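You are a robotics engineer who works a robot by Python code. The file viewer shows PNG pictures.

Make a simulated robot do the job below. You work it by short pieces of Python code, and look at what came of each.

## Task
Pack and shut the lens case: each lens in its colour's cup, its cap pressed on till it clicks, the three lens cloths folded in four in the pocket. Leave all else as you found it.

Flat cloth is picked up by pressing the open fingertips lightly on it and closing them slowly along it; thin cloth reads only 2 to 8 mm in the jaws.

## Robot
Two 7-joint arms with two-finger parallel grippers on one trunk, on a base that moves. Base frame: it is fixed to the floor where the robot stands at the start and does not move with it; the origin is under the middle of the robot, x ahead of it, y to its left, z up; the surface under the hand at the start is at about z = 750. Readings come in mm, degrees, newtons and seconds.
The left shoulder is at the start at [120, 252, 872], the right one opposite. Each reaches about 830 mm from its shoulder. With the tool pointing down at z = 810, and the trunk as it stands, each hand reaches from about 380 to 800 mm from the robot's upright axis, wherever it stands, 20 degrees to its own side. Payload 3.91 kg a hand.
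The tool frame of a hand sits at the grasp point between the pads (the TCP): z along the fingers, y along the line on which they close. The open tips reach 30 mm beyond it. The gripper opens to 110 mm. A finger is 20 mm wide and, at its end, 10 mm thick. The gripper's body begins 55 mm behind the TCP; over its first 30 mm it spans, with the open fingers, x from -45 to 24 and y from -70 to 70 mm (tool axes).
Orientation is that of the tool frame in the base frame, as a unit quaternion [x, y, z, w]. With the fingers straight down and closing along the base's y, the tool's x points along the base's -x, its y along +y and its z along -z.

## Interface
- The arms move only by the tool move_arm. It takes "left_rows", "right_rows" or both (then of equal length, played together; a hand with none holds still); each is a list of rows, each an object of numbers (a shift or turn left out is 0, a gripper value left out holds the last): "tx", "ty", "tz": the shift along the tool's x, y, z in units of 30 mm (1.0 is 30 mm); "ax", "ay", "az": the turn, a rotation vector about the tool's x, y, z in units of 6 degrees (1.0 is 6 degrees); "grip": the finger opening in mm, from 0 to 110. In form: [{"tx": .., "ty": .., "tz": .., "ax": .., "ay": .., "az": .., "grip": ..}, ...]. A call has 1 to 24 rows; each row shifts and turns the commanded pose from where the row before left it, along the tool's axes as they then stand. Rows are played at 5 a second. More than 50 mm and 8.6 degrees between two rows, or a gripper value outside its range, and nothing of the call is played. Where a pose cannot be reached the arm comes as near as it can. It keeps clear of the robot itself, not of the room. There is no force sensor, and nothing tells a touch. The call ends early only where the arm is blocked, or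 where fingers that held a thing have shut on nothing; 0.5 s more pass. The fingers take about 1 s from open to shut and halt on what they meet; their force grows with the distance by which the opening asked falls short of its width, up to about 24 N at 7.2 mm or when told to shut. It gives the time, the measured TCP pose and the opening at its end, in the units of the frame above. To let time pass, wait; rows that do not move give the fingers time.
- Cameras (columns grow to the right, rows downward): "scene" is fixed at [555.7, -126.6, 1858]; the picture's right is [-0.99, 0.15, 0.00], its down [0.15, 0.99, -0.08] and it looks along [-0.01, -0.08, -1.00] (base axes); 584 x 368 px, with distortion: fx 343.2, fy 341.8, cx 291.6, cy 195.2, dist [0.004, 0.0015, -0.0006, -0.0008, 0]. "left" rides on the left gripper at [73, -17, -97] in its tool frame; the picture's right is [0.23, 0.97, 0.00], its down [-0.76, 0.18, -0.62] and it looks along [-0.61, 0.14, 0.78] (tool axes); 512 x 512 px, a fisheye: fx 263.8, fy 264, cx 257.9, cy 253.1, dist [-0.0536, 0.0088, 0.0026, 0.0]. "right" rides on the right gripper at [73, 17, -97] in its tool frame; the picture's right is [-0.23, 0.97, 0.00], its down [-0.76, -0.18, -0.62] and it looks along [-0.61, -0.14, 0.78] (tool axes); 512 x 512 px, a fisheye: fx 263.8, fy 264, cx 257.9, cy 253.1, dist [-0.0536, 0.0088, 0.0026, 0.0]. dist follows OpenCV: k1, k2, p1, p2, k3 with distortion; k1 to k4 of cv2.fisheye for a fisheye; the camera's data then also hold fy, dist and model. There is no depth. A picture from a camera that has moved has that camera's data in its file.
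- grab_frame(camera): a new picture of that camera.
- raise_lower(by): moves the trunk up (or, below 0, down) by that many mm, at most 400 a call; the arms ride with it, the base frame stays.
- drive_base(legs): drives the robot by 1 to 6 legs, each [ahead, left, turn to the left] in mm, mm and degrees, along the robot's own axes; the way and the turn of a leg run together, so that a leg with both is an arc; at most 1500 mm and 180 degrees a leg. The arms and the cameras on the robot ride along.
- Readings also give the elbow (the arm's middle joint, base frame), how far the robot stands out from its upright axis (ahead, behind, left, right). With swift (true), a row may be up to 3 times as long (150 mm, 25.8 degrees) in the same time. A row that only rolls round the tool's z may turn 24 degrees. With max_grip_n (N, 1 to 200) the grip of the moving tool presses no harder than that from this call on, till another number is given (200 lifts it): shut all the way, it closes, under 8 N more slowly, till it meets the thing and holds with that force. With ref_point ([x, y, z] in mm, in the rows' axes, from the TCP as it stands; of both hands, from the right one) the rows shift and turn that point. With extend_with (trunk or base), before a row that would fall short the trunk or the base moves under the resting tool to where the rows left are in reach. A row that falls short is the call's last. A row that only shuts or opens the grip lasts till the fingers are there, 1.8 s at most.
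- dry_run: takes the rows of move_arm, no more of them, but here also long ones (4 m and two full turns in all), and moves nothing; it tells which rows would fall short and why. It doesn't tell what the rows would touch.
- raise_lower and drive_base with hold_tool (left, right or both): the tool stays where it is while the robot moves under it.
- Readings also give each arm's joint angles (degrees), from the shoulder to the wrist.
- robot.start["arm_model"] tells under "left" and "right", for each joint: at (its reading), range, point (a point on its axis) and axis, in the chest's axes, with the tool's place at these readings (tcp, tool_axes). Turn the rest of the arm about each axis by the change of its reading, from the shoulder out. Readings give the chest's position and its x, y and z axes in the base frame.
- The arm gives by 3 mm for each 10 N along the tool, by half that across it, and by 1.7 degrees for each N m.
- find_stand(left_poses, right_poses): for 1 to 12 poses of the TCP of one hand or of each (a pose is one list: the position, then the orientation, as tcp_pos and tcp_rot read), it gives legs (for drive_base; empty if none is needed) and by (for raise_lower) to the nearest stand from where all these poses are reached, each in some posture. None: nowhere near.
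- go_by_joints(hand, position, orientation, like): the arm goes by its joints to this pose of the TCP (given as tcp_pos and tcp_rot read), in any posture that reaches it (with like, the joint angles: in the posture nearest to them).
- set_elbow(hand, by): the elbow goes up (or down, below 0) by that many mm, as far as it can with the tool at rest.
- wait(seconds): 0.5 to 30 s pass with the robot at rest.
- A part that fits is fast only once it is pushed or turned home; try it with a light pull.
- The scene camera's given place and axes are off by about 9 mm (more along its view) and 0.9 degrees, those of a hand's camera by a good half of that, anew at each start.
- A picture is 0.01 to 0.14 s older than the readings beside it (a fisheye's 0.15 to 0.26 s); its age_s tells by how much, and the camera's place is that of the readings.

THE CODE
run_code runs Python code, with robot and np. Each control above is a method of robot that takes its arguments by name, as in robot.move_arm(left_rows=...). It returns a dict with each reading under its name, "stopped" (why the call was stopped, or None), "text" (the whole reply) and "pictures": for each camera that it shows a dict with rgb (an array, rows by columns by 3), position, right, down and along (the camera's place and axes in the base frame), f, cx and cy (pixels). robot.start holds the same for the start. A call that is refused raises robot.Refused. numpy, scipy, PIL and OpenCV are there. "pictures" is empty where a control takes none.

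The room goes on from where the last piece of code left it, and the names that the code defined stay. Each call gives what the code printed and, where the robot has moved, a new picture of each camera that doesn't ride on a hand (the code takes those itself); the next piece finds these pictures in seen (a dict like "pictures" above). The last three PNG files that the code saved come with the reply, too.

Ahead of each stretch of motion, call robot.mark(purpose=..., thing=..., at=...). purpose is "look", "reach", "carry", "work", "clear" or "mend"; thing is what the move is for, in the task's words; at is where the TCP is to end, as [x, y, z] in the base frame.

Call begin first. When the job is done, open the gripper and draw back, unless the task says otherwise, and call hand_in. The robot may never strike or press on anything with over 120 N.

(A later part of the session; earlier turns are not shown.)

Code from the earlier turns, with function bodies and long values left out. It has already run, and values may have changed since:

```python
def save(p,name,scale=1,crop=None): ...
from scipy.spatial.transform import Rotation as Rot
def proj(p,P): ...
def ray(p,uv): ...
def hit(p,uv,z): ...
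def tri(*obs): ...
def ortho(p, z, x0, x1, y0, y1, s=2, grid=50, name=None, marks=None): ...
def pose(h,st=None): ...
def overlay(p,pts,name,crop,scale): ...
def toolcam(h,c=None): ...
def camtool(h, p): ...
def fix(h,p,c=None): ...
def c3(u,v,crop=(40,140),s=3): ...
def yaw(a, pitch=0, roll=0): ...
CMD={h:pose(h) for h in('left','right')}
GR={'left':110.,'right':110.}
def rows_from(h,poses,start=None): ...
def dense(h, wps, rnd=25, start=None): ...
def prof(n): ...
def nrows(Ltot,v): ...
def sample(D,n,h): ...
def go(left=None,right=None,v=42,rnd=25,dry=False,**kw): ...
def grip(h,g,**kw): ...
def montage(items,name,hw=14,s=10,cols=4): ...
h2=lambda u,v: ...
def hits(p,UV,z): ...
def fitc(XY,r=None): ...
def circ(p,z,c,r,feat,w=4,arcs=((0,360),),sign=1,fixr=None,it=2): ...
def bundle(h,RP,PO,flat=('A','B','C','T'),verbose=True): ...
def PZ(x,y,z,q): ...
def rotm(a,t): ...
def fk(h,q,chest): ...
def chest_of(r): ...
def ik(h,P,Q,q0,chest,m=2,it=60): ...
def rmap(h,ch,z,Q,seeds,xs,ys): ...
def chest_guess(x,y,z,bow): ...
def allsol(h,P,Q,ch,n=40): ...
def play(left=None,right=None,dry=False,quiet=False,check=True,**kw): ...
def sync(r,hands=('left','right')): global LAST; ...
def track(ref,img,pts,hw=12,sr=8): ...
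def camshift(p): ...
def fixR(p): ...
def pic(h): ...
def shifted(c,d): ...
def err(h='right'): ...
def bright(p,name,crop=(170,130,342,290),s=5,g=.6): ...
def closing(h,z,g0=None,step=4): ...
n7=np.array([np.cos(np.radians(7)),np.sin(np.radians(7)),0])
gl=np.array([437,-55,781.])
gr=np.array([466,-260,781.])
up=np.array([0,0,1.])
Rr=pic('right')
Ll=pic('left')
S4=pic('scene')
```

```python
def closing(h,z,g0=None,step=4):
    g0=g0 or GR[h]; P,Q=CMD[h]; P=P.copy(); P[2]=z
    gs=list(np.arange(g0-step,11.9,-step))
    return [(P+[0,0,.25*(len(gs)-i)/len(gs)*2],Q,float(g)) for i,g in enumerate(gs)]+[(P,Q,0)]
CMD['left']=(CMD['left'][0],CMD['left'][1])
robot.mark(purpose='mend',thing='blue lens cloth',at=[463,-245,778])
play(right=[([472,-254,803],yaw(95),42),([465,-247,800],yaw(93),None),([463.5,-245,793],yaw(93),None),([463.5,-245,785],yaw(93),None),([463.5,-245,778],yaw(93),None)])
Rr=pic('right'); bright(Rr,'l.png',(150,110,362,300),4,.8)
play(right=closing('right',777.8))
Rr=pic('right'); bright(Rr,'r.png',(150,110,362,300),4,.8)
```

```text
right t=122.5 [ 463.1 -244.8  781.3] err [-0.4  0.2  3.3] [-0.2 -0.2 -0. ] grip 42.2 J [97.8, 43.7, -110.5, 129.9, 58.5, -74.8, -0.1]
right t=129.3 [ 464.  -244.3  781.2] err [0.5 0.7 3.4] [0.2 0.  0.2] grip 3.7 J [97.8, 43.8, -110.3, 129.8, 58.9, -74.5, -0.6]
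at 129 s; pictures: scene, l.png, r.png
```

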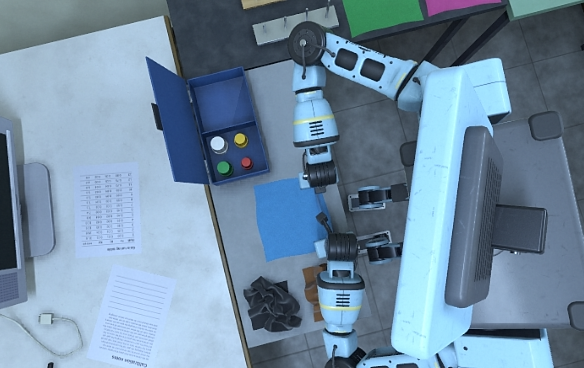

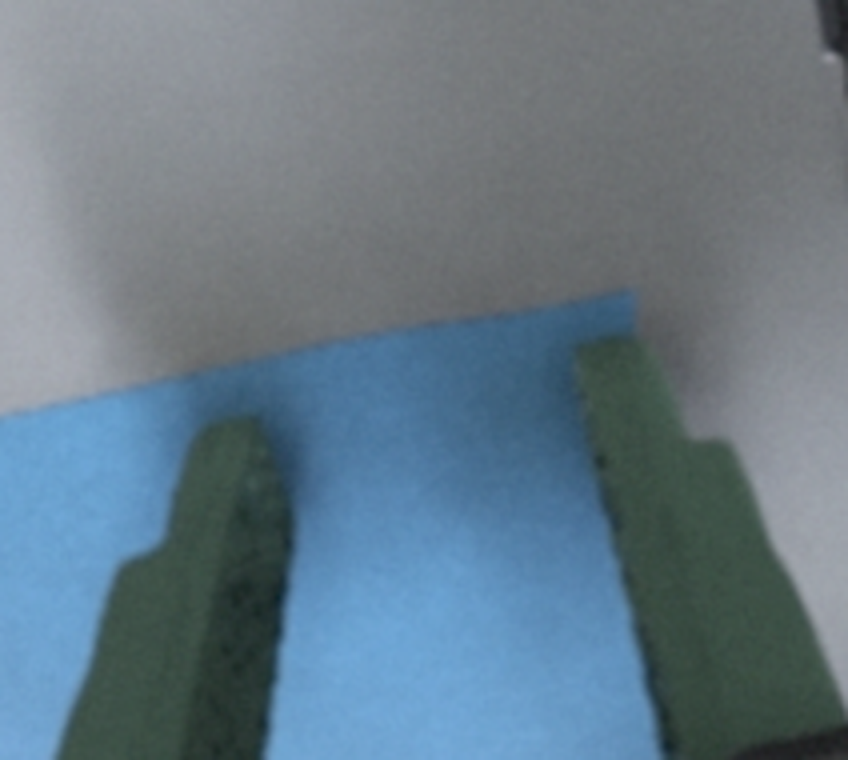

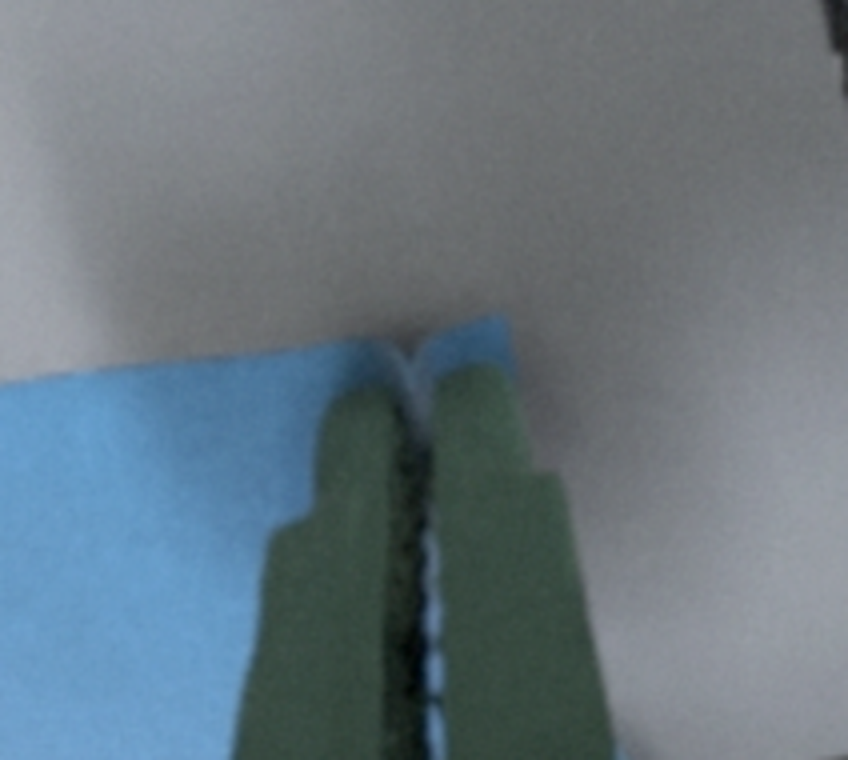

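```python
robot.mark(purpose='work',thing='blue lens cloth',at=[660,-235,786])
play(right=[([464,-245,786],yaw(93),None),([466,-245,796],yaw(93),None),([472,-245,808],yaw(93),None),([484,-245,822],yaw(93),None),([500,-244,836],yaw(93),None),([512,-243,846],yaw(93),None)],
     left=[(p,yaw(97),None) for p in ([447.4,-53.3,804.5],[448,-53.3,806],[452,-53,812],[462,-52,823],[478,-51,836],[490,-50,846])])
Rr=pic('right'); Ll=pic('left'); S4=pic('scene'); save(Rr,'r.png',2); save(Ll,'l.png',2); ortho(S4,750,380,740,-320,60,3,grid=20,name='s.png');
```

```text
left t=131.0 [489.9 -50.2 846.7] err [-0.1 -0.2  0.7] [ 0.3 -0.3 -0.1] grip 2.0 J [85.4, 18.7, -83.2, 118.1, -116.8, 100.3, 12.3]
right t=131.0 [ 511.7 -242.6  846.5] err [-0.3  0.4  0.5] [-0.2  0.1  0.2] grip 2.2 J [106.9, 43.9, -104.5, 127.4, 72.8, -78.0, -7.1]
at 131 s; pictures: scene, r.png, l.png, s.png
```

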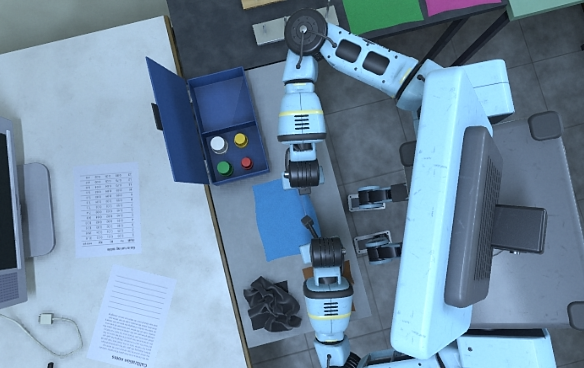

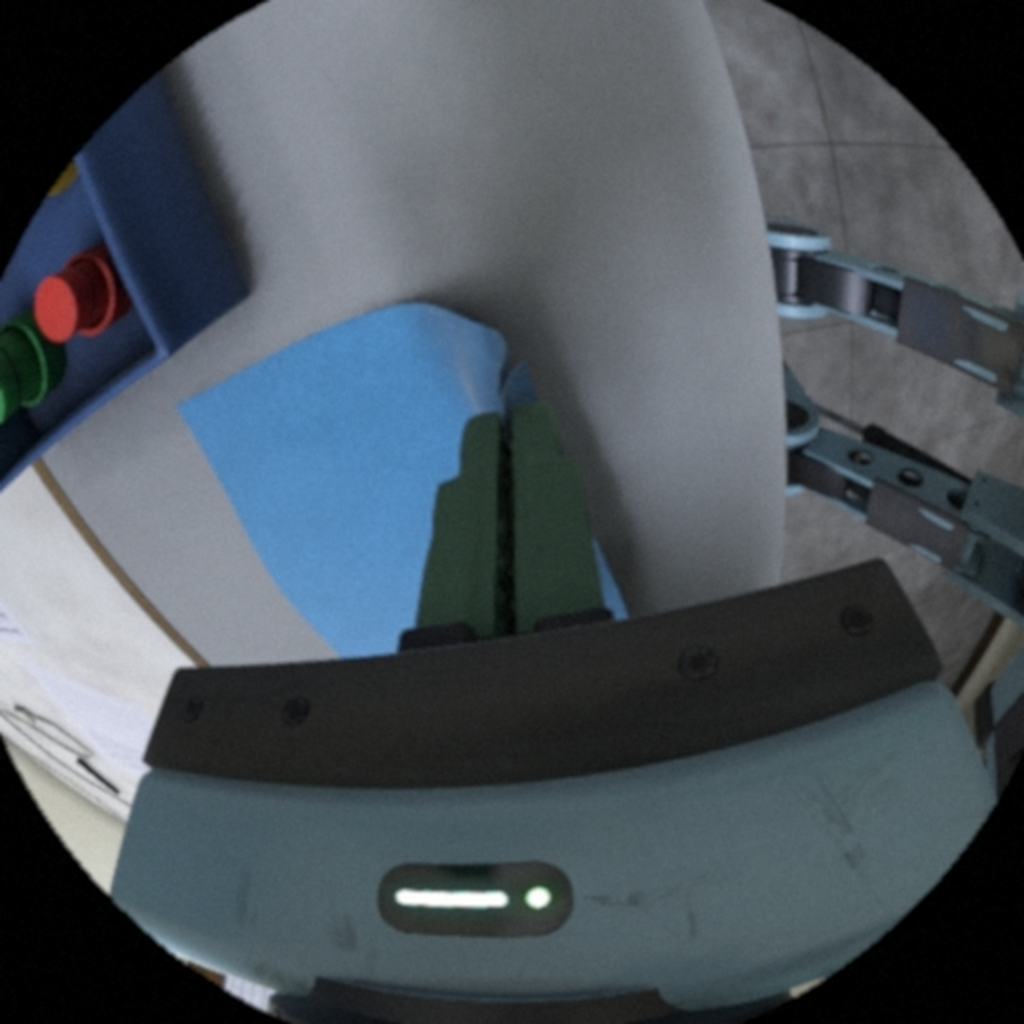

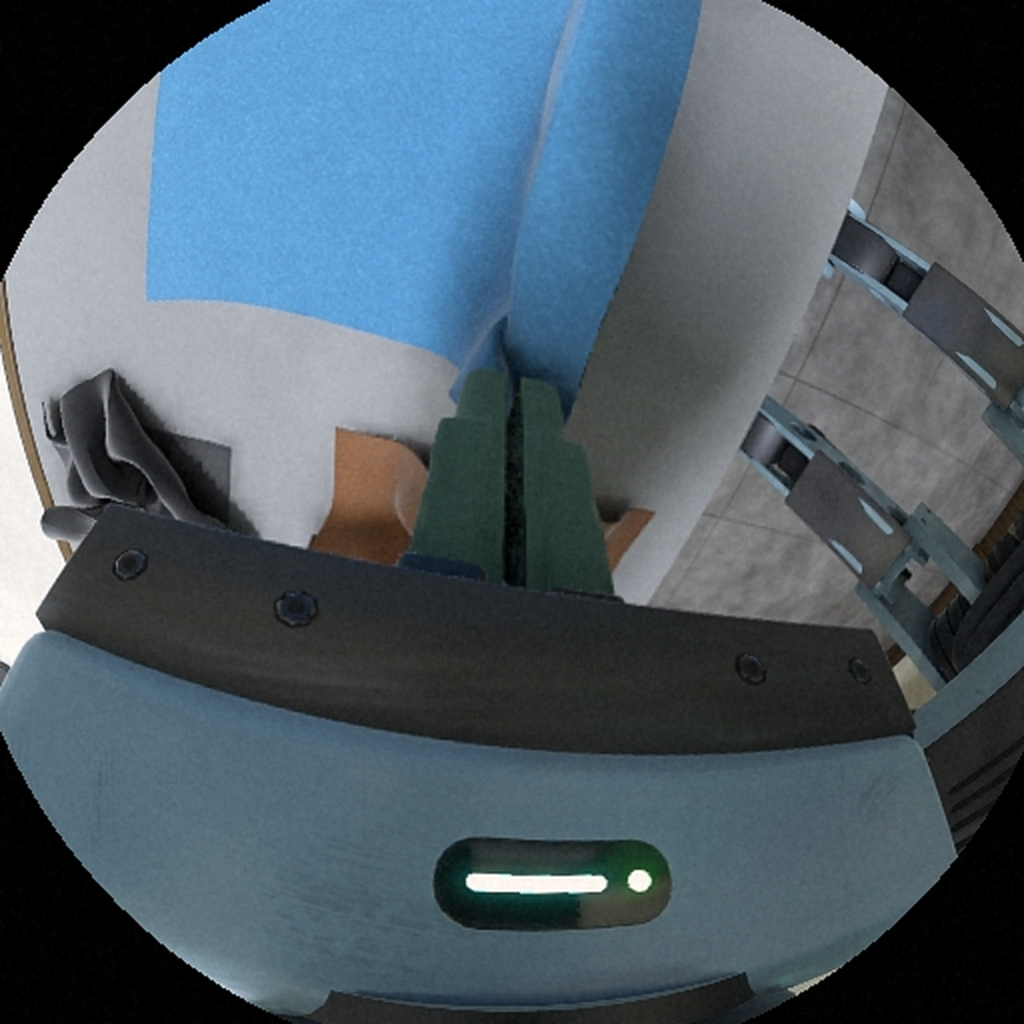

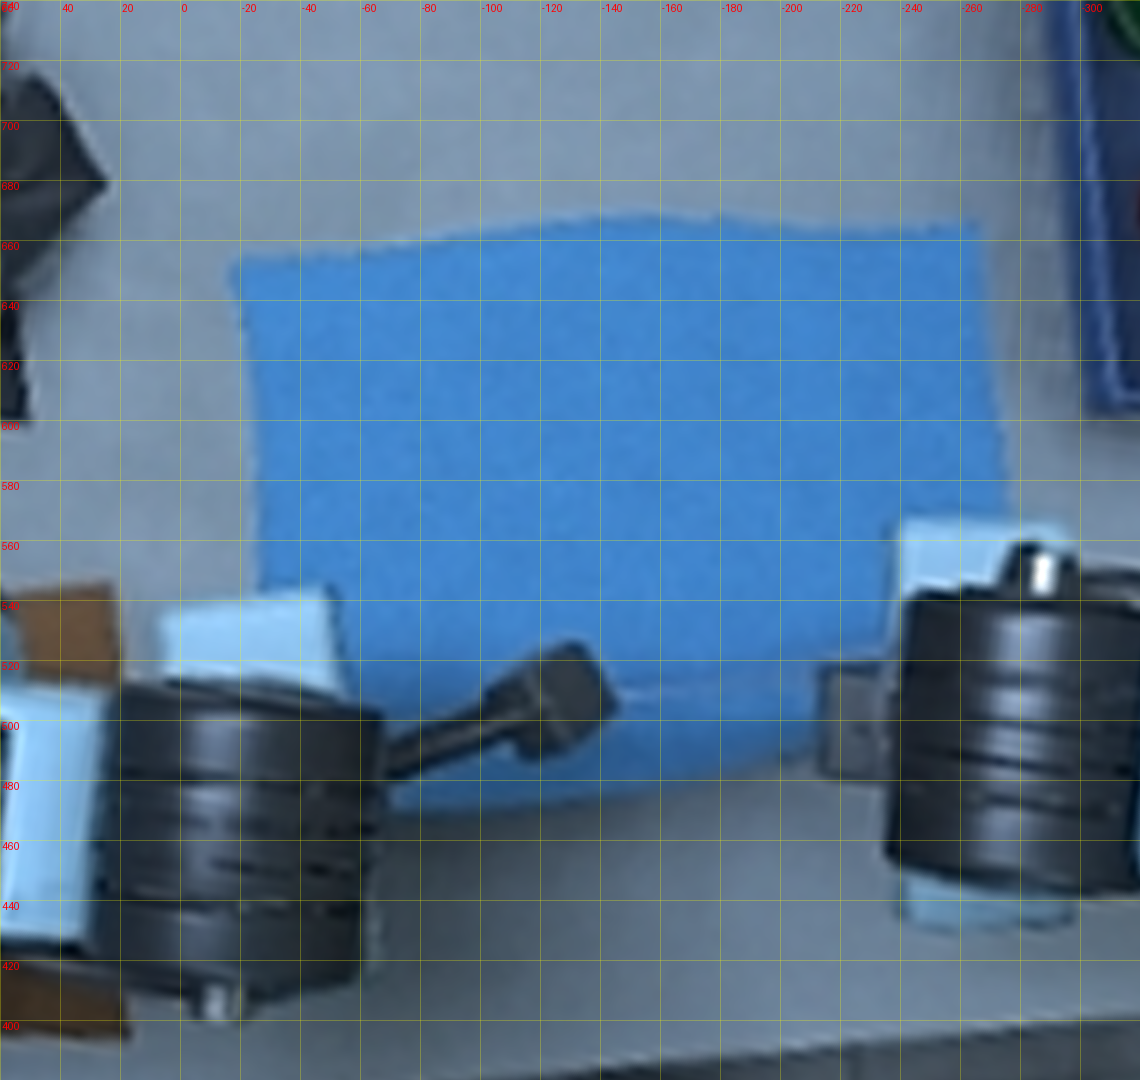

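```python
print(hit(Ll,h2(146,301),750),hit(Rr,h2(177,407),750))
def tilt(ya,a):
    # a>0: the hand's body leans toward the tool's -y side (for yaw 90: ahead), tips trail
    return yaw(ya)*Rot.from_euler('x',-a,degrees=True)
print(tilt(93,28).apply([0,0,1]))
def tip(p,Q,g=None): return (np.array(p,float)-Q.apply([0,0,30.]),Q,g)
assert tilt(93,28).apply([0,0,1])[0]<0
WL=[tip([528,-46,826],tilt(95,8)),tip([570,-43,803],tilt(94,19)),tip([611,-40,765],tilt(93,28))]
WR=[tip([545,-243,825],tilt(93,8)),tip([585,-244,801],tilt(92,19)),tip([624,-244,765],tilt(92,28))]
go(left=WL,right=WR,v=17,rnd=14)
Rr=pic('right'); Ll=pic('left'); S4=pic('scene'); save(Rr,'r.png',2); save(Ll,'l.png',2); ortho(S4,750,380,740,-320,60,3,grid=20,name='s.png');
```

```text
[651.88400387 -22.06357844 750.        ] [ 670.23998353 -255.77635054  750.        ]
[-0.46882817 -0.02457024 -0.88294759]
left t=134.1 [624.4 -40.2 791.7] err [-0.7 -0.9  0.2] [-0.3  0.2 -0.2] grip 2.0 J [87.4, 7.1, -77.2, 60.6, -95.0, 100.1, -34.4]
right t=134.1 [ 637.1 -242.4  790.9] err [-1.   1.1 -0.6] [ 0.1 -0.1 -0. ] grip 2.2 J [100.3, 23.6, -100.5, 69.1, 102.4, -90.1, -47.4]
at 134 s; pictures: scene, r.png, l.png, s.png
```

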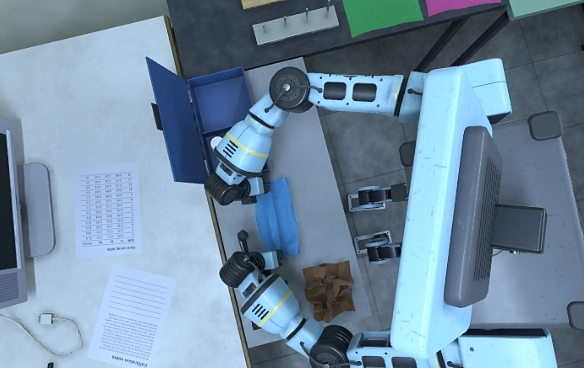

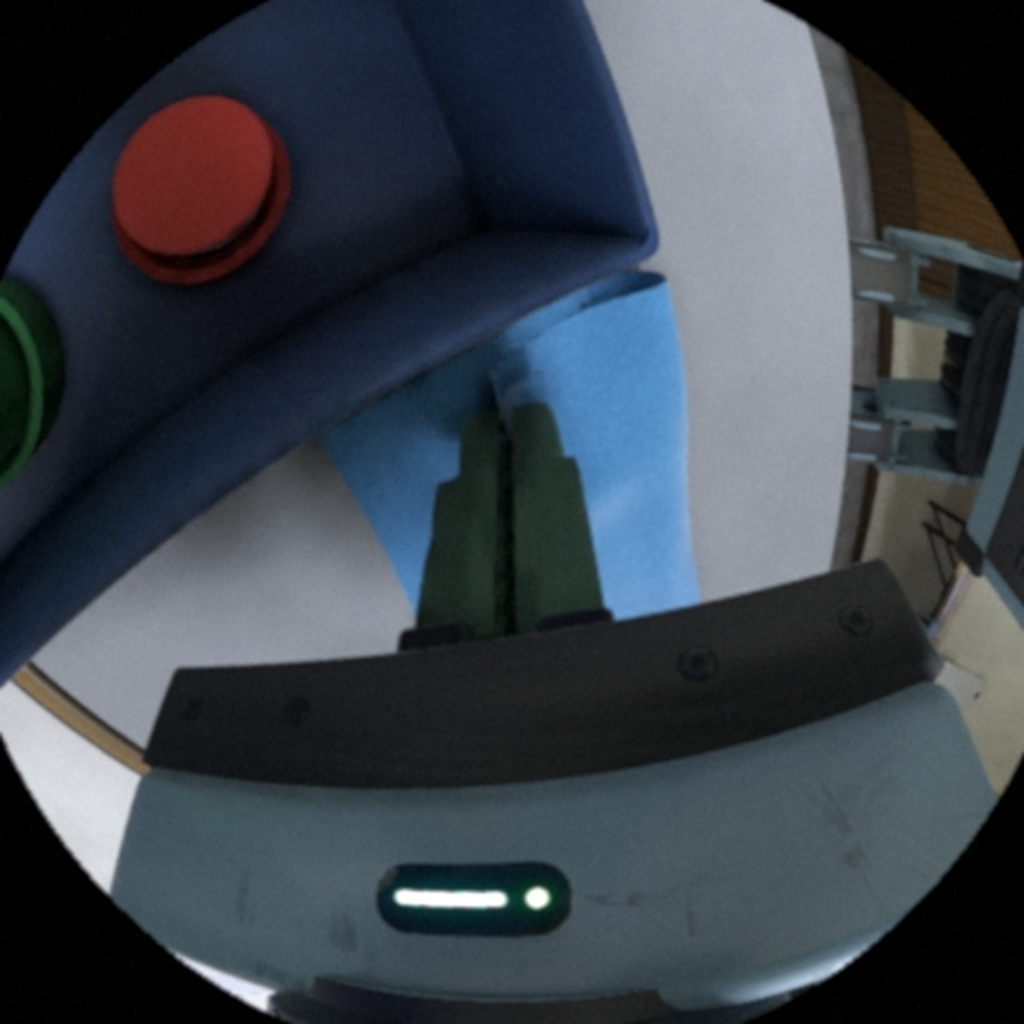

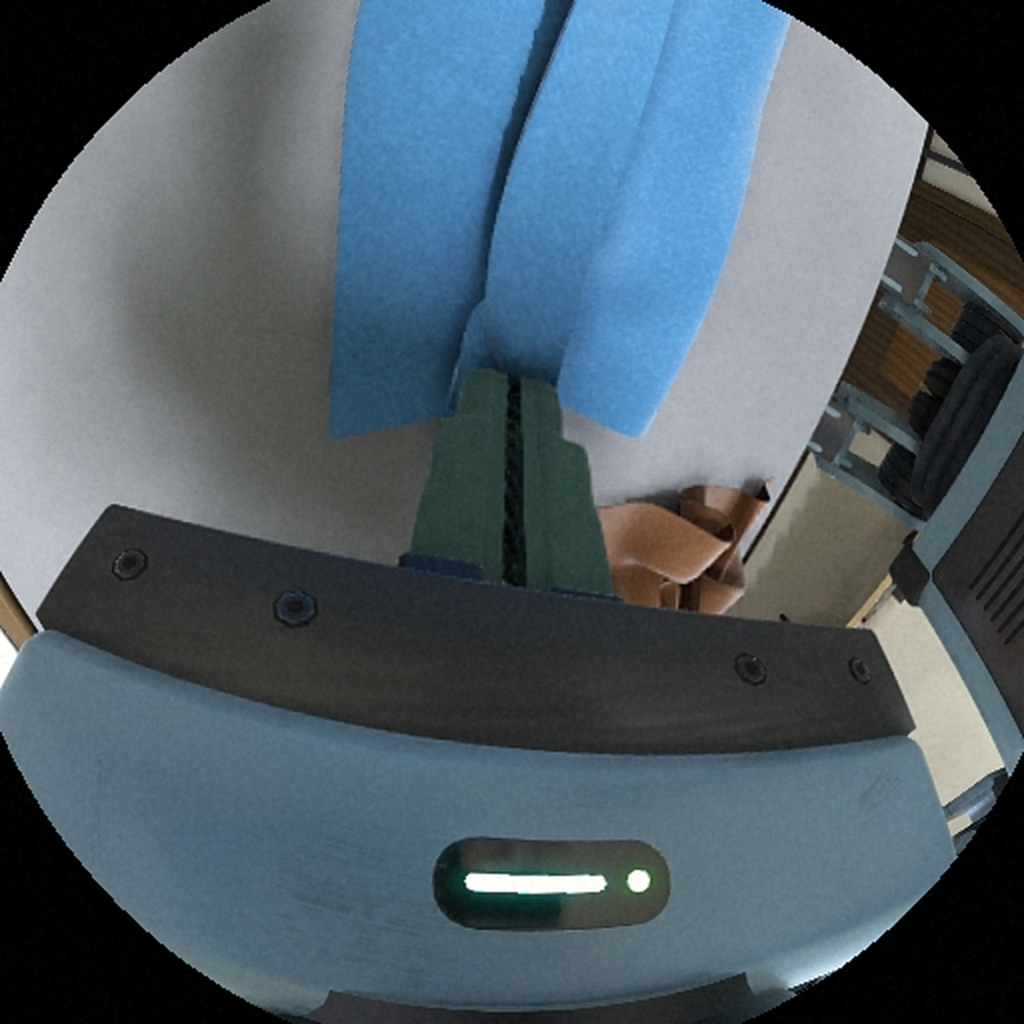

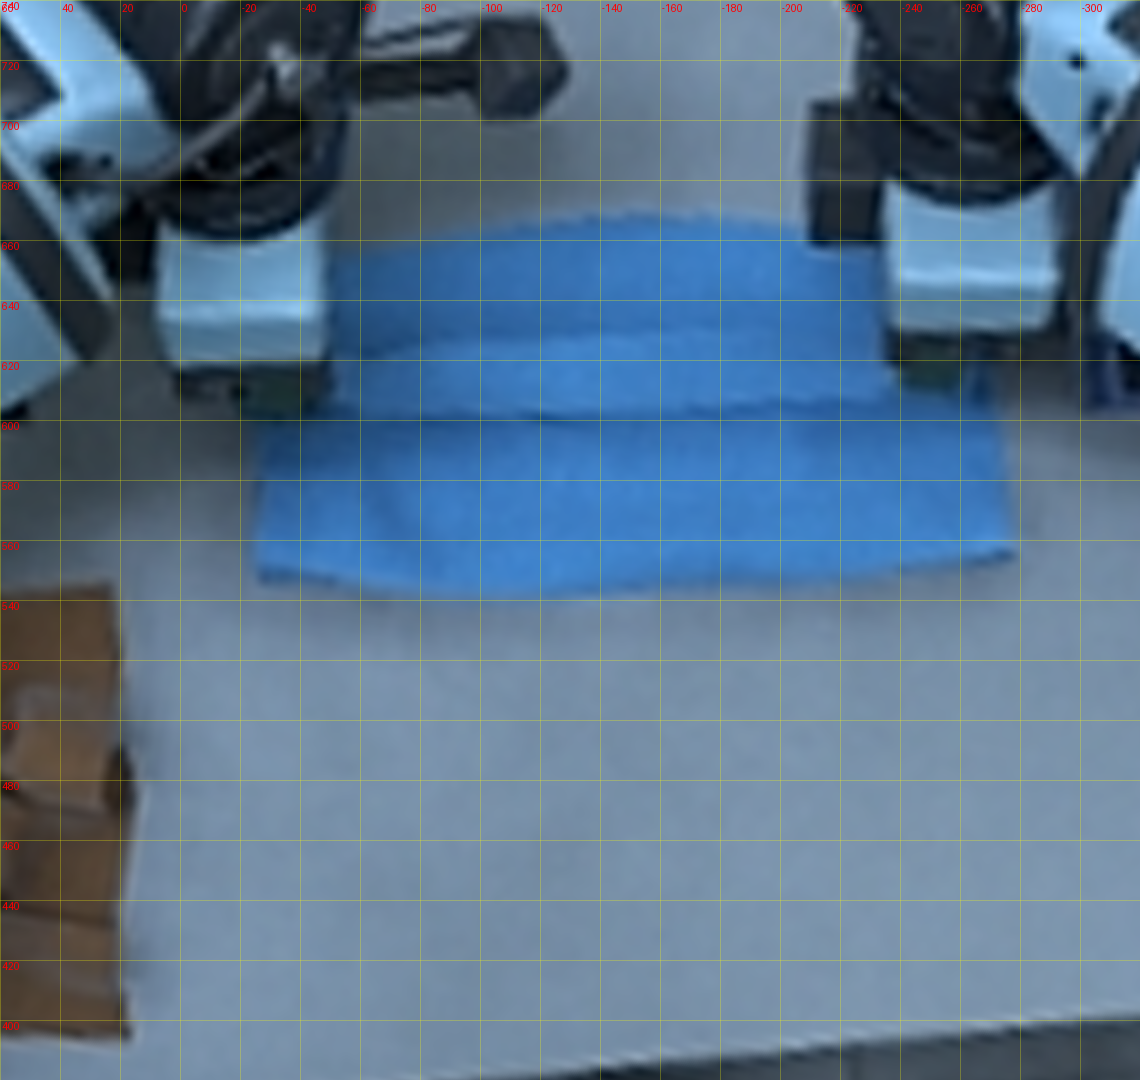

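```python
robot.mark(purpose='clear',thing='blue lens cloth',at=[670,-244,830])
QL,QR=tilt(93,28),tilt(92,28)
play(left=[tip([608,-40,767],QL,14),tip([608,-40,770],QL,36)],right=[tip([621,-244,767],QR,14),tip([621,-244,770],QR,36)])
Rr=pic('right'); Ll=pic('left'); S4=pic('scene'); save(Rr,'r.png',2); save(Ll,'l.png',2); ortho(S4,750,480,740,-320,60,3,grid=20,name='s.png');
```

```text
left t=134.8 [621.8 -39.9 796.3] err [-0.3 -0.6 -0.2] [-0.   0.1 -0.1] grip 35.6 J [87.6, 7.6, -77.1, 62.3, -94.8, 100.6, -33.2]
right t=134.8 [ 635.4 -243.9  796.4] err [ 0.3 -0.4 -0.1] [ 0.2 -0.  -0. ] grip 35.9 J [100.6, 24.3, -100.2, 70.3, 102.6, -90.5, -46.8]
at 135 s; pictures: scene, r.png, l.png, s.png
```

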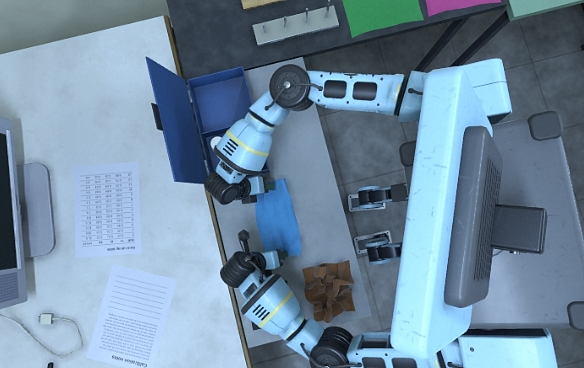

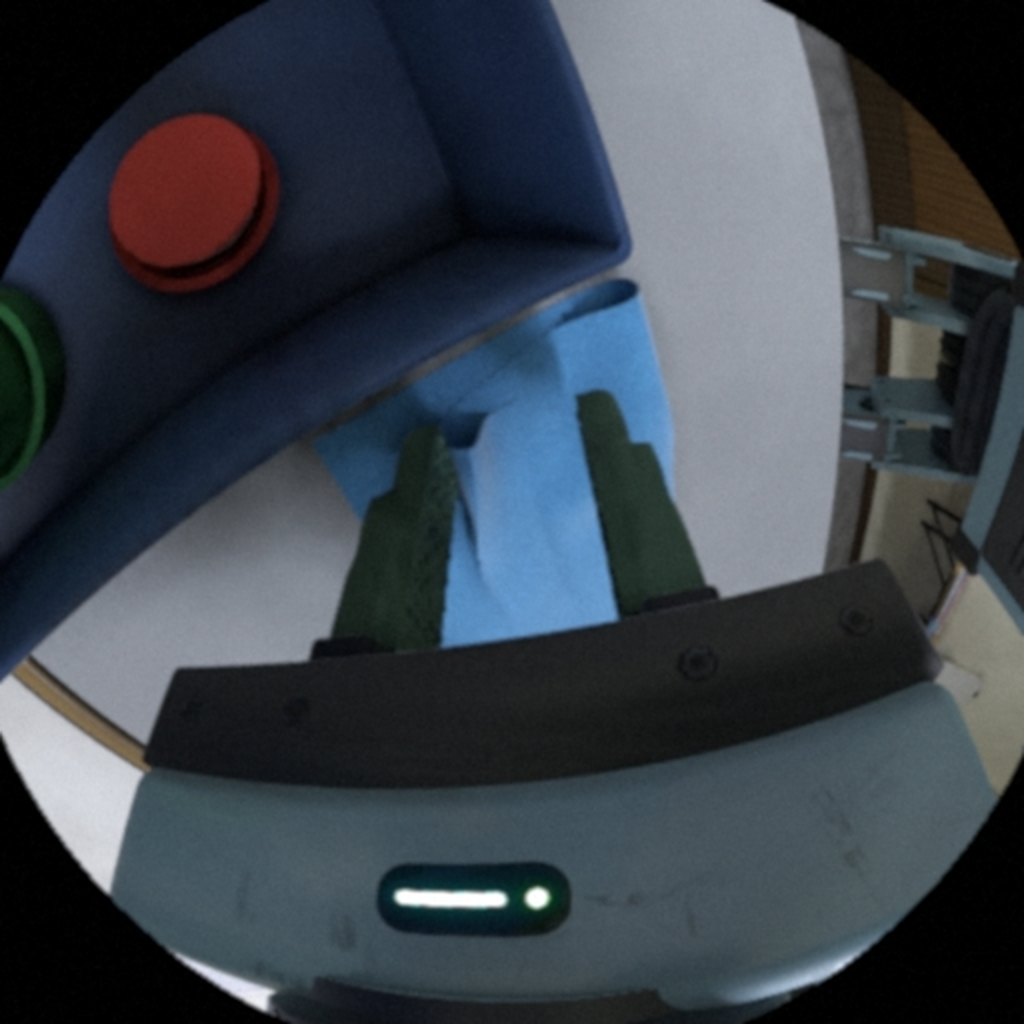

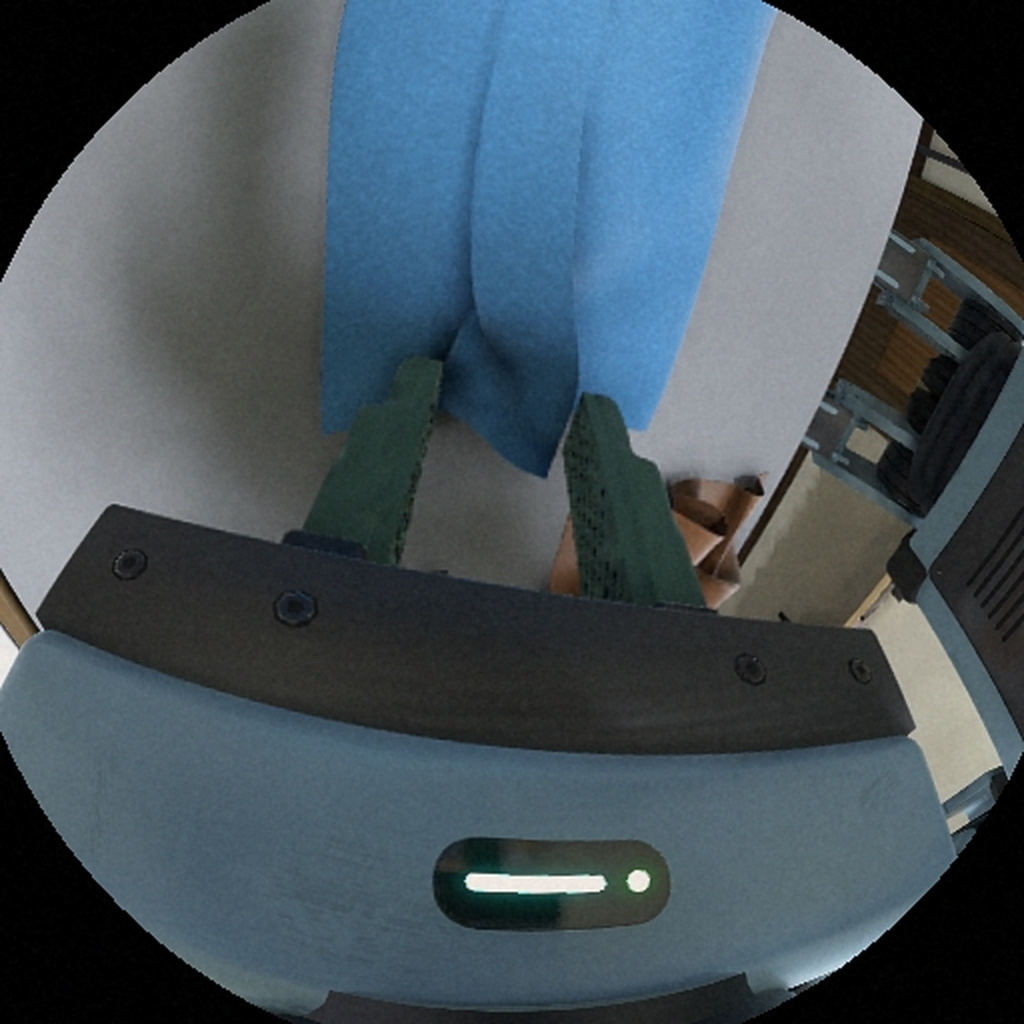

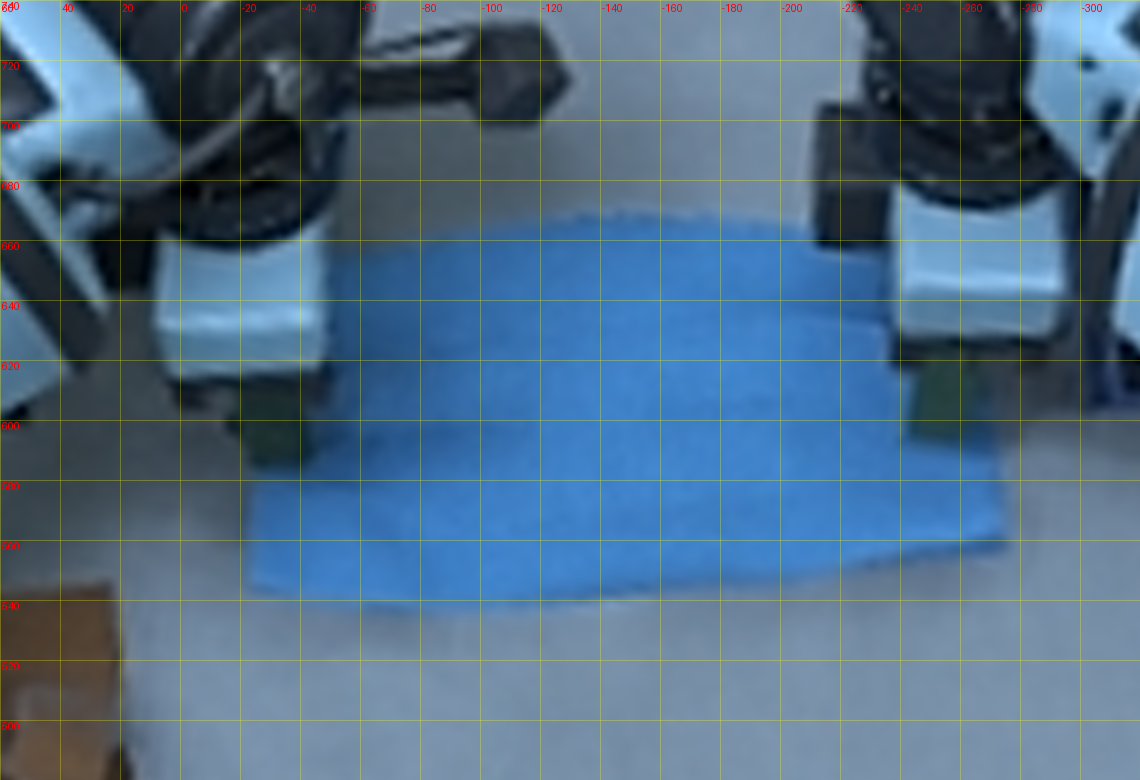

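```python
def enh(a,lo=1,hi=99):
    g=a.astype(float).mean(-1); l,h_=np.percentile(g,[lo,hi]); return np.clip((a.astype(float)-l*.8)/(h_*1.25-l*.8)*255,0,255).astype(np.uint8)
ortho(Ll,756,520,690,-200,10,5,grid=20,name='l.png'); ortho(Rr,756,520,700,-300,-160,5,grid=20,name='r.png')
Sm=np.mean([pic('scene')['rgb'].astype(float) for i in range(6)],0)
a=ortho(dict(S4,rgb=Sm.astype(np.float32)),752,520,690,-290,0,4,grid=0) if False else None
Sx=dict(S4,rgb=np.clip((Sm[...,2:3].repeat(3,-1)-130)*3,0,255).astype(np.uint8)); ortho(Sx,752,520,690,-290,0,4,grid=20,name='s.png');
```

```text
at 135 s; pictures: l.png, r.png, s.png
```

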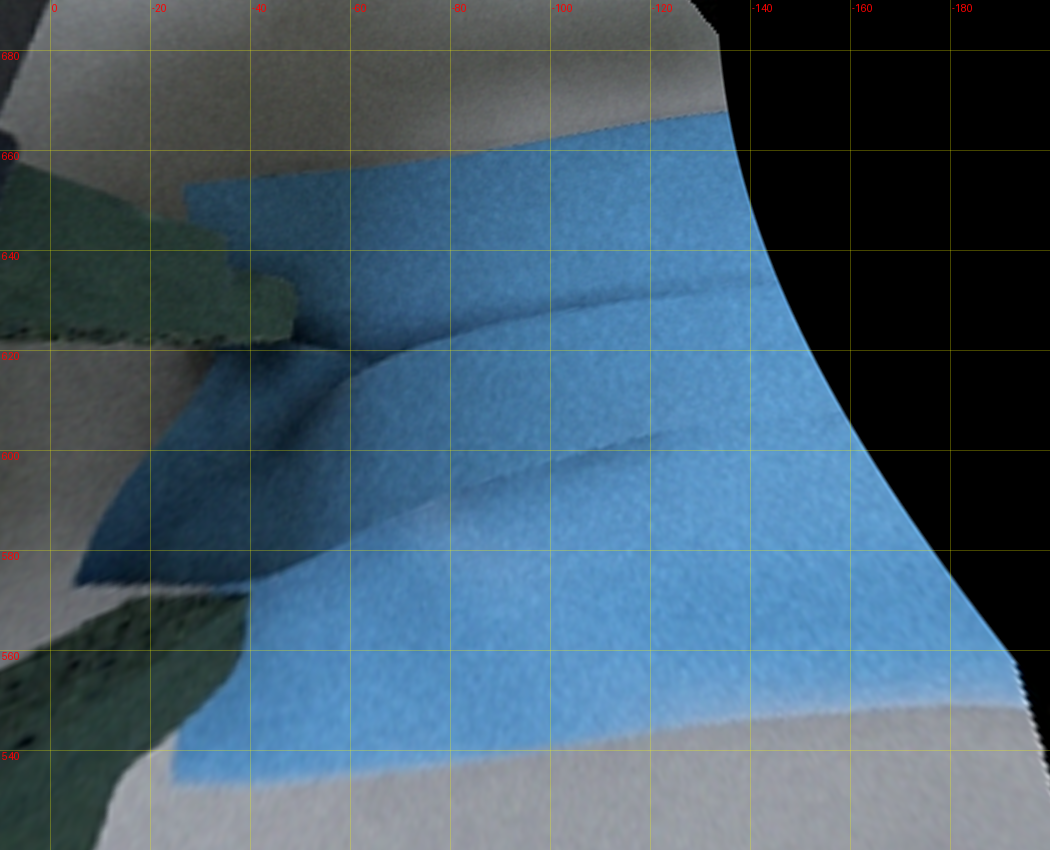

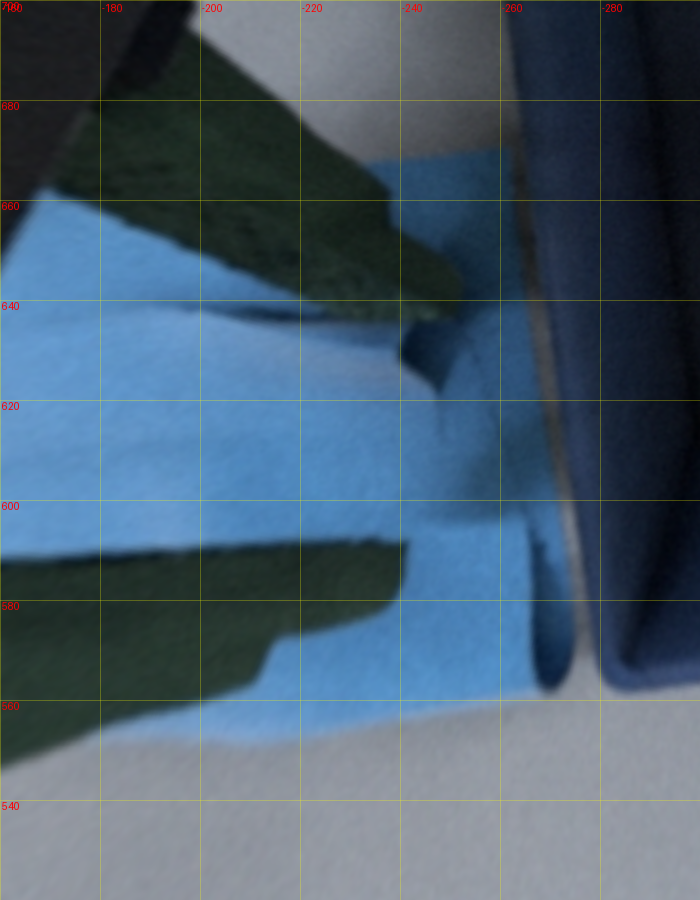

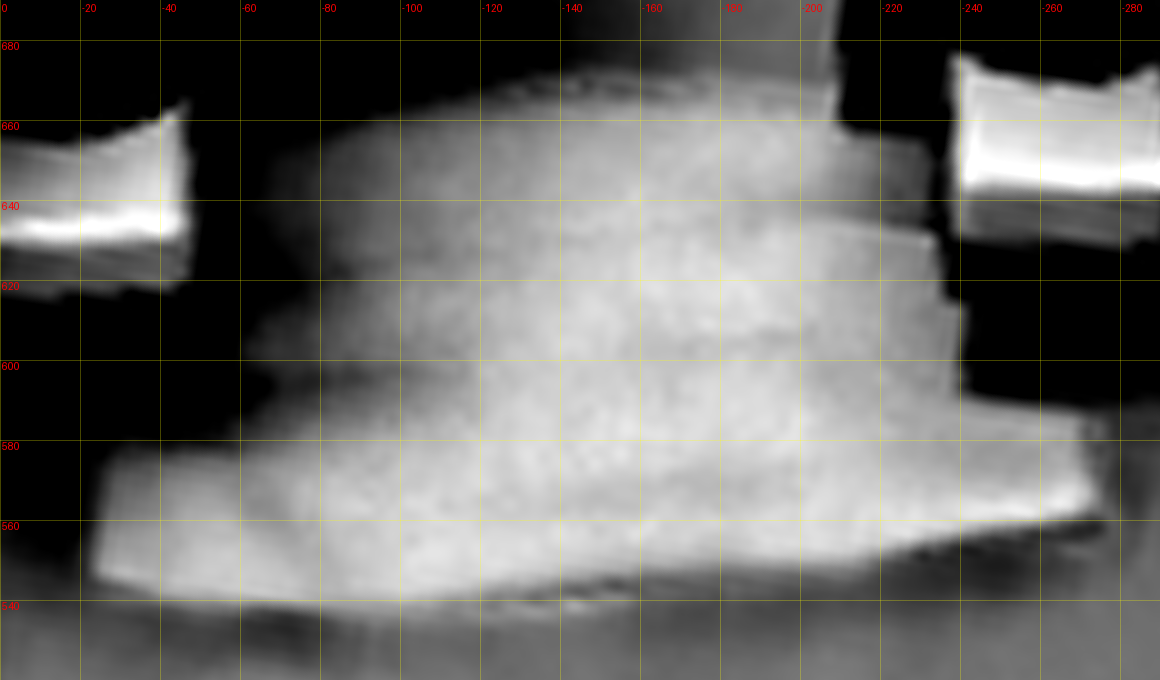

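```python
def ntip(p,Q,g,side=1):
    # pose that puts the inner edge of the fingertip on the tool's +y (side=1) or -y side at p
    return (np.array(p,float)-Q.apply([0,side*g/2,30.]),Q,g)
robot.mark(purpose='mend',thing='blue lens cloth',at=[690,-244,790])
Lp=[ntip([588,-41,775],tilt(93,20),40),ntip([584,-42,771],tilt(93,12),46),ntip([581,-42,766],tilt(93,4),52),ntip([580,-42,761],tilt(93,-4),56),ntip([583,-42,757],tilt(93,-9),56)]
Rp=[ntip([599,-243,776],tilt(92,20),42),ntip([593,-242,772],tilt(92,12),48),ntip([589,-241,766],tilt(92,4),54),ntip([587,-240,760],tilt(92,-4),57),ntip([589,-240,756],tilt(92,-9),57)]
for k in range(1,8):
    Lp.append(ntip([583+10.3*k,-42+.5*k,755.5],tilt(93,-9),56)); Rp.append(ntip([589+11*k,-240,755.3],tilt(92,-9),57))
Lp+= [ntip([660,-38,765],tilt(93,-9),56),ntip([662,-38,790],tilt(93,-6),56)]
Rp+= [ntip([670,-240,765],tilt(92,-9),57),ntip([670,-236,790],tilt(92,-6),57)]
play(left=Lp,right=Rp)
Rr=pic('right'); Ll=pic('left'); S4=pic('scene'); save(Rr,'r.png',2); save(Ll,'l.png',2); ortho(S4,750,480,740,-320,60,3,grid=20,name='s.png');
```

```text
left t=138.2 [686.3 -37.2 822.6] err [-0.4 -0.5 -0.2] [ 0.2  0.1 -0.1] grip 55.7 J [92.6, 14.0, -82.2, 80.6, -117.4, 86.4, -21.4]
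right t=138.2 [ 695.1 -235.   822.5] err [-0.1  0.1 -0.3] [-0.   0.1  0.1] grip 57.0 J [106.7, 31.1, -102.4, 89.2, 77.4, -70.2, -30.5]
at 138 s; pictures: scene, r.png, l.png, s.png
```

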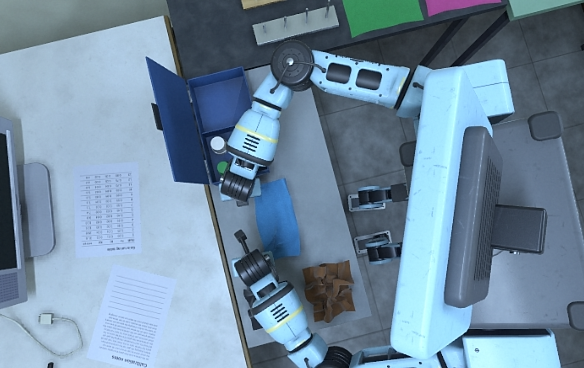

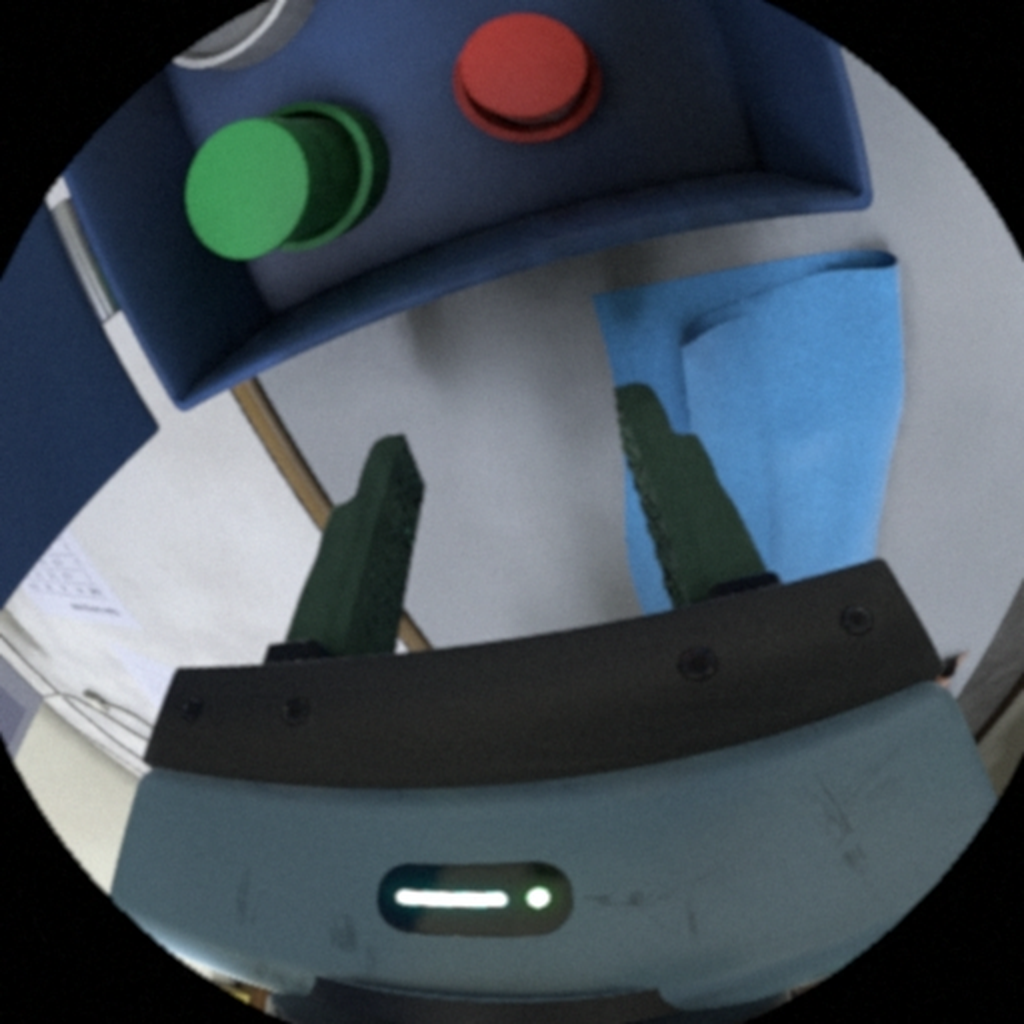

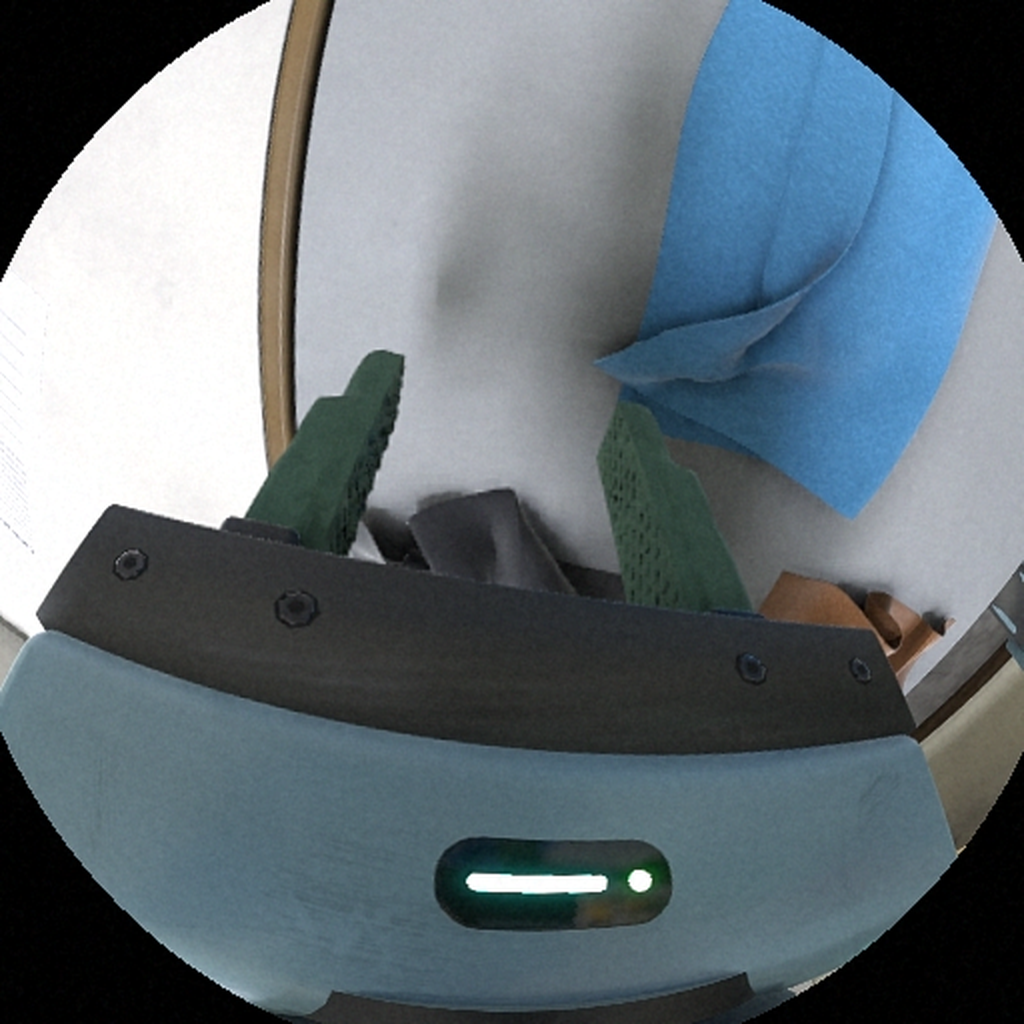

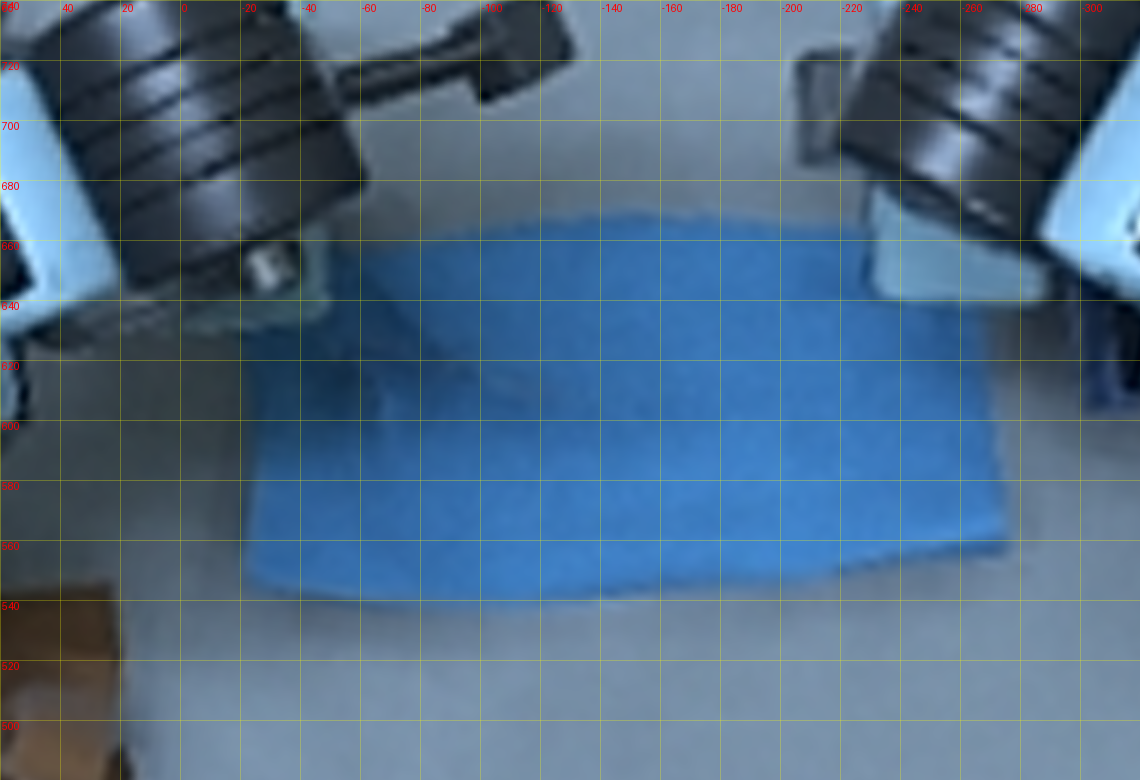

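```python
ortho(Rr,754,520,700,-300,-120,5,grid=20,name='r.png'); ortho(Ll,754,520,700,-180,0,5,grid=20,name='l.png')
robot.mark(purpose='mend',thing='blue lens cloth',at=[617,-183,784])
go(left=[([670,40,870],yaw(80)),([600,190,900],yaw(60))],right=[([655,-205,835],yaw(45),88),([619,-183,815],yaw(3))],v=44)
Rr=pic('right'); ortho(Rr,754,520,700,-300,0,4,grid=20,name='s.png');
```

```text
left t=141.5 [599.7 189.7 900.5] err [-0.3 -0.3  0.5] [-0.3 -0.  -0.1] grip 55.7 J [95.0, 55.3, -76.7, 114.2, -101.5, 91.4, -62.7]
right t=141.5 [ 618.8 -183.4  814.9] err [-0.2 -0.4 -0.1] [-0.2  0.3 -0.1] grip 88.0 J [101.9, 28.3, -98.9, 98.8, 76.2, -77.4, 70.1]
at 142 s; pictures: scene, r.png, l.png, s.png
```

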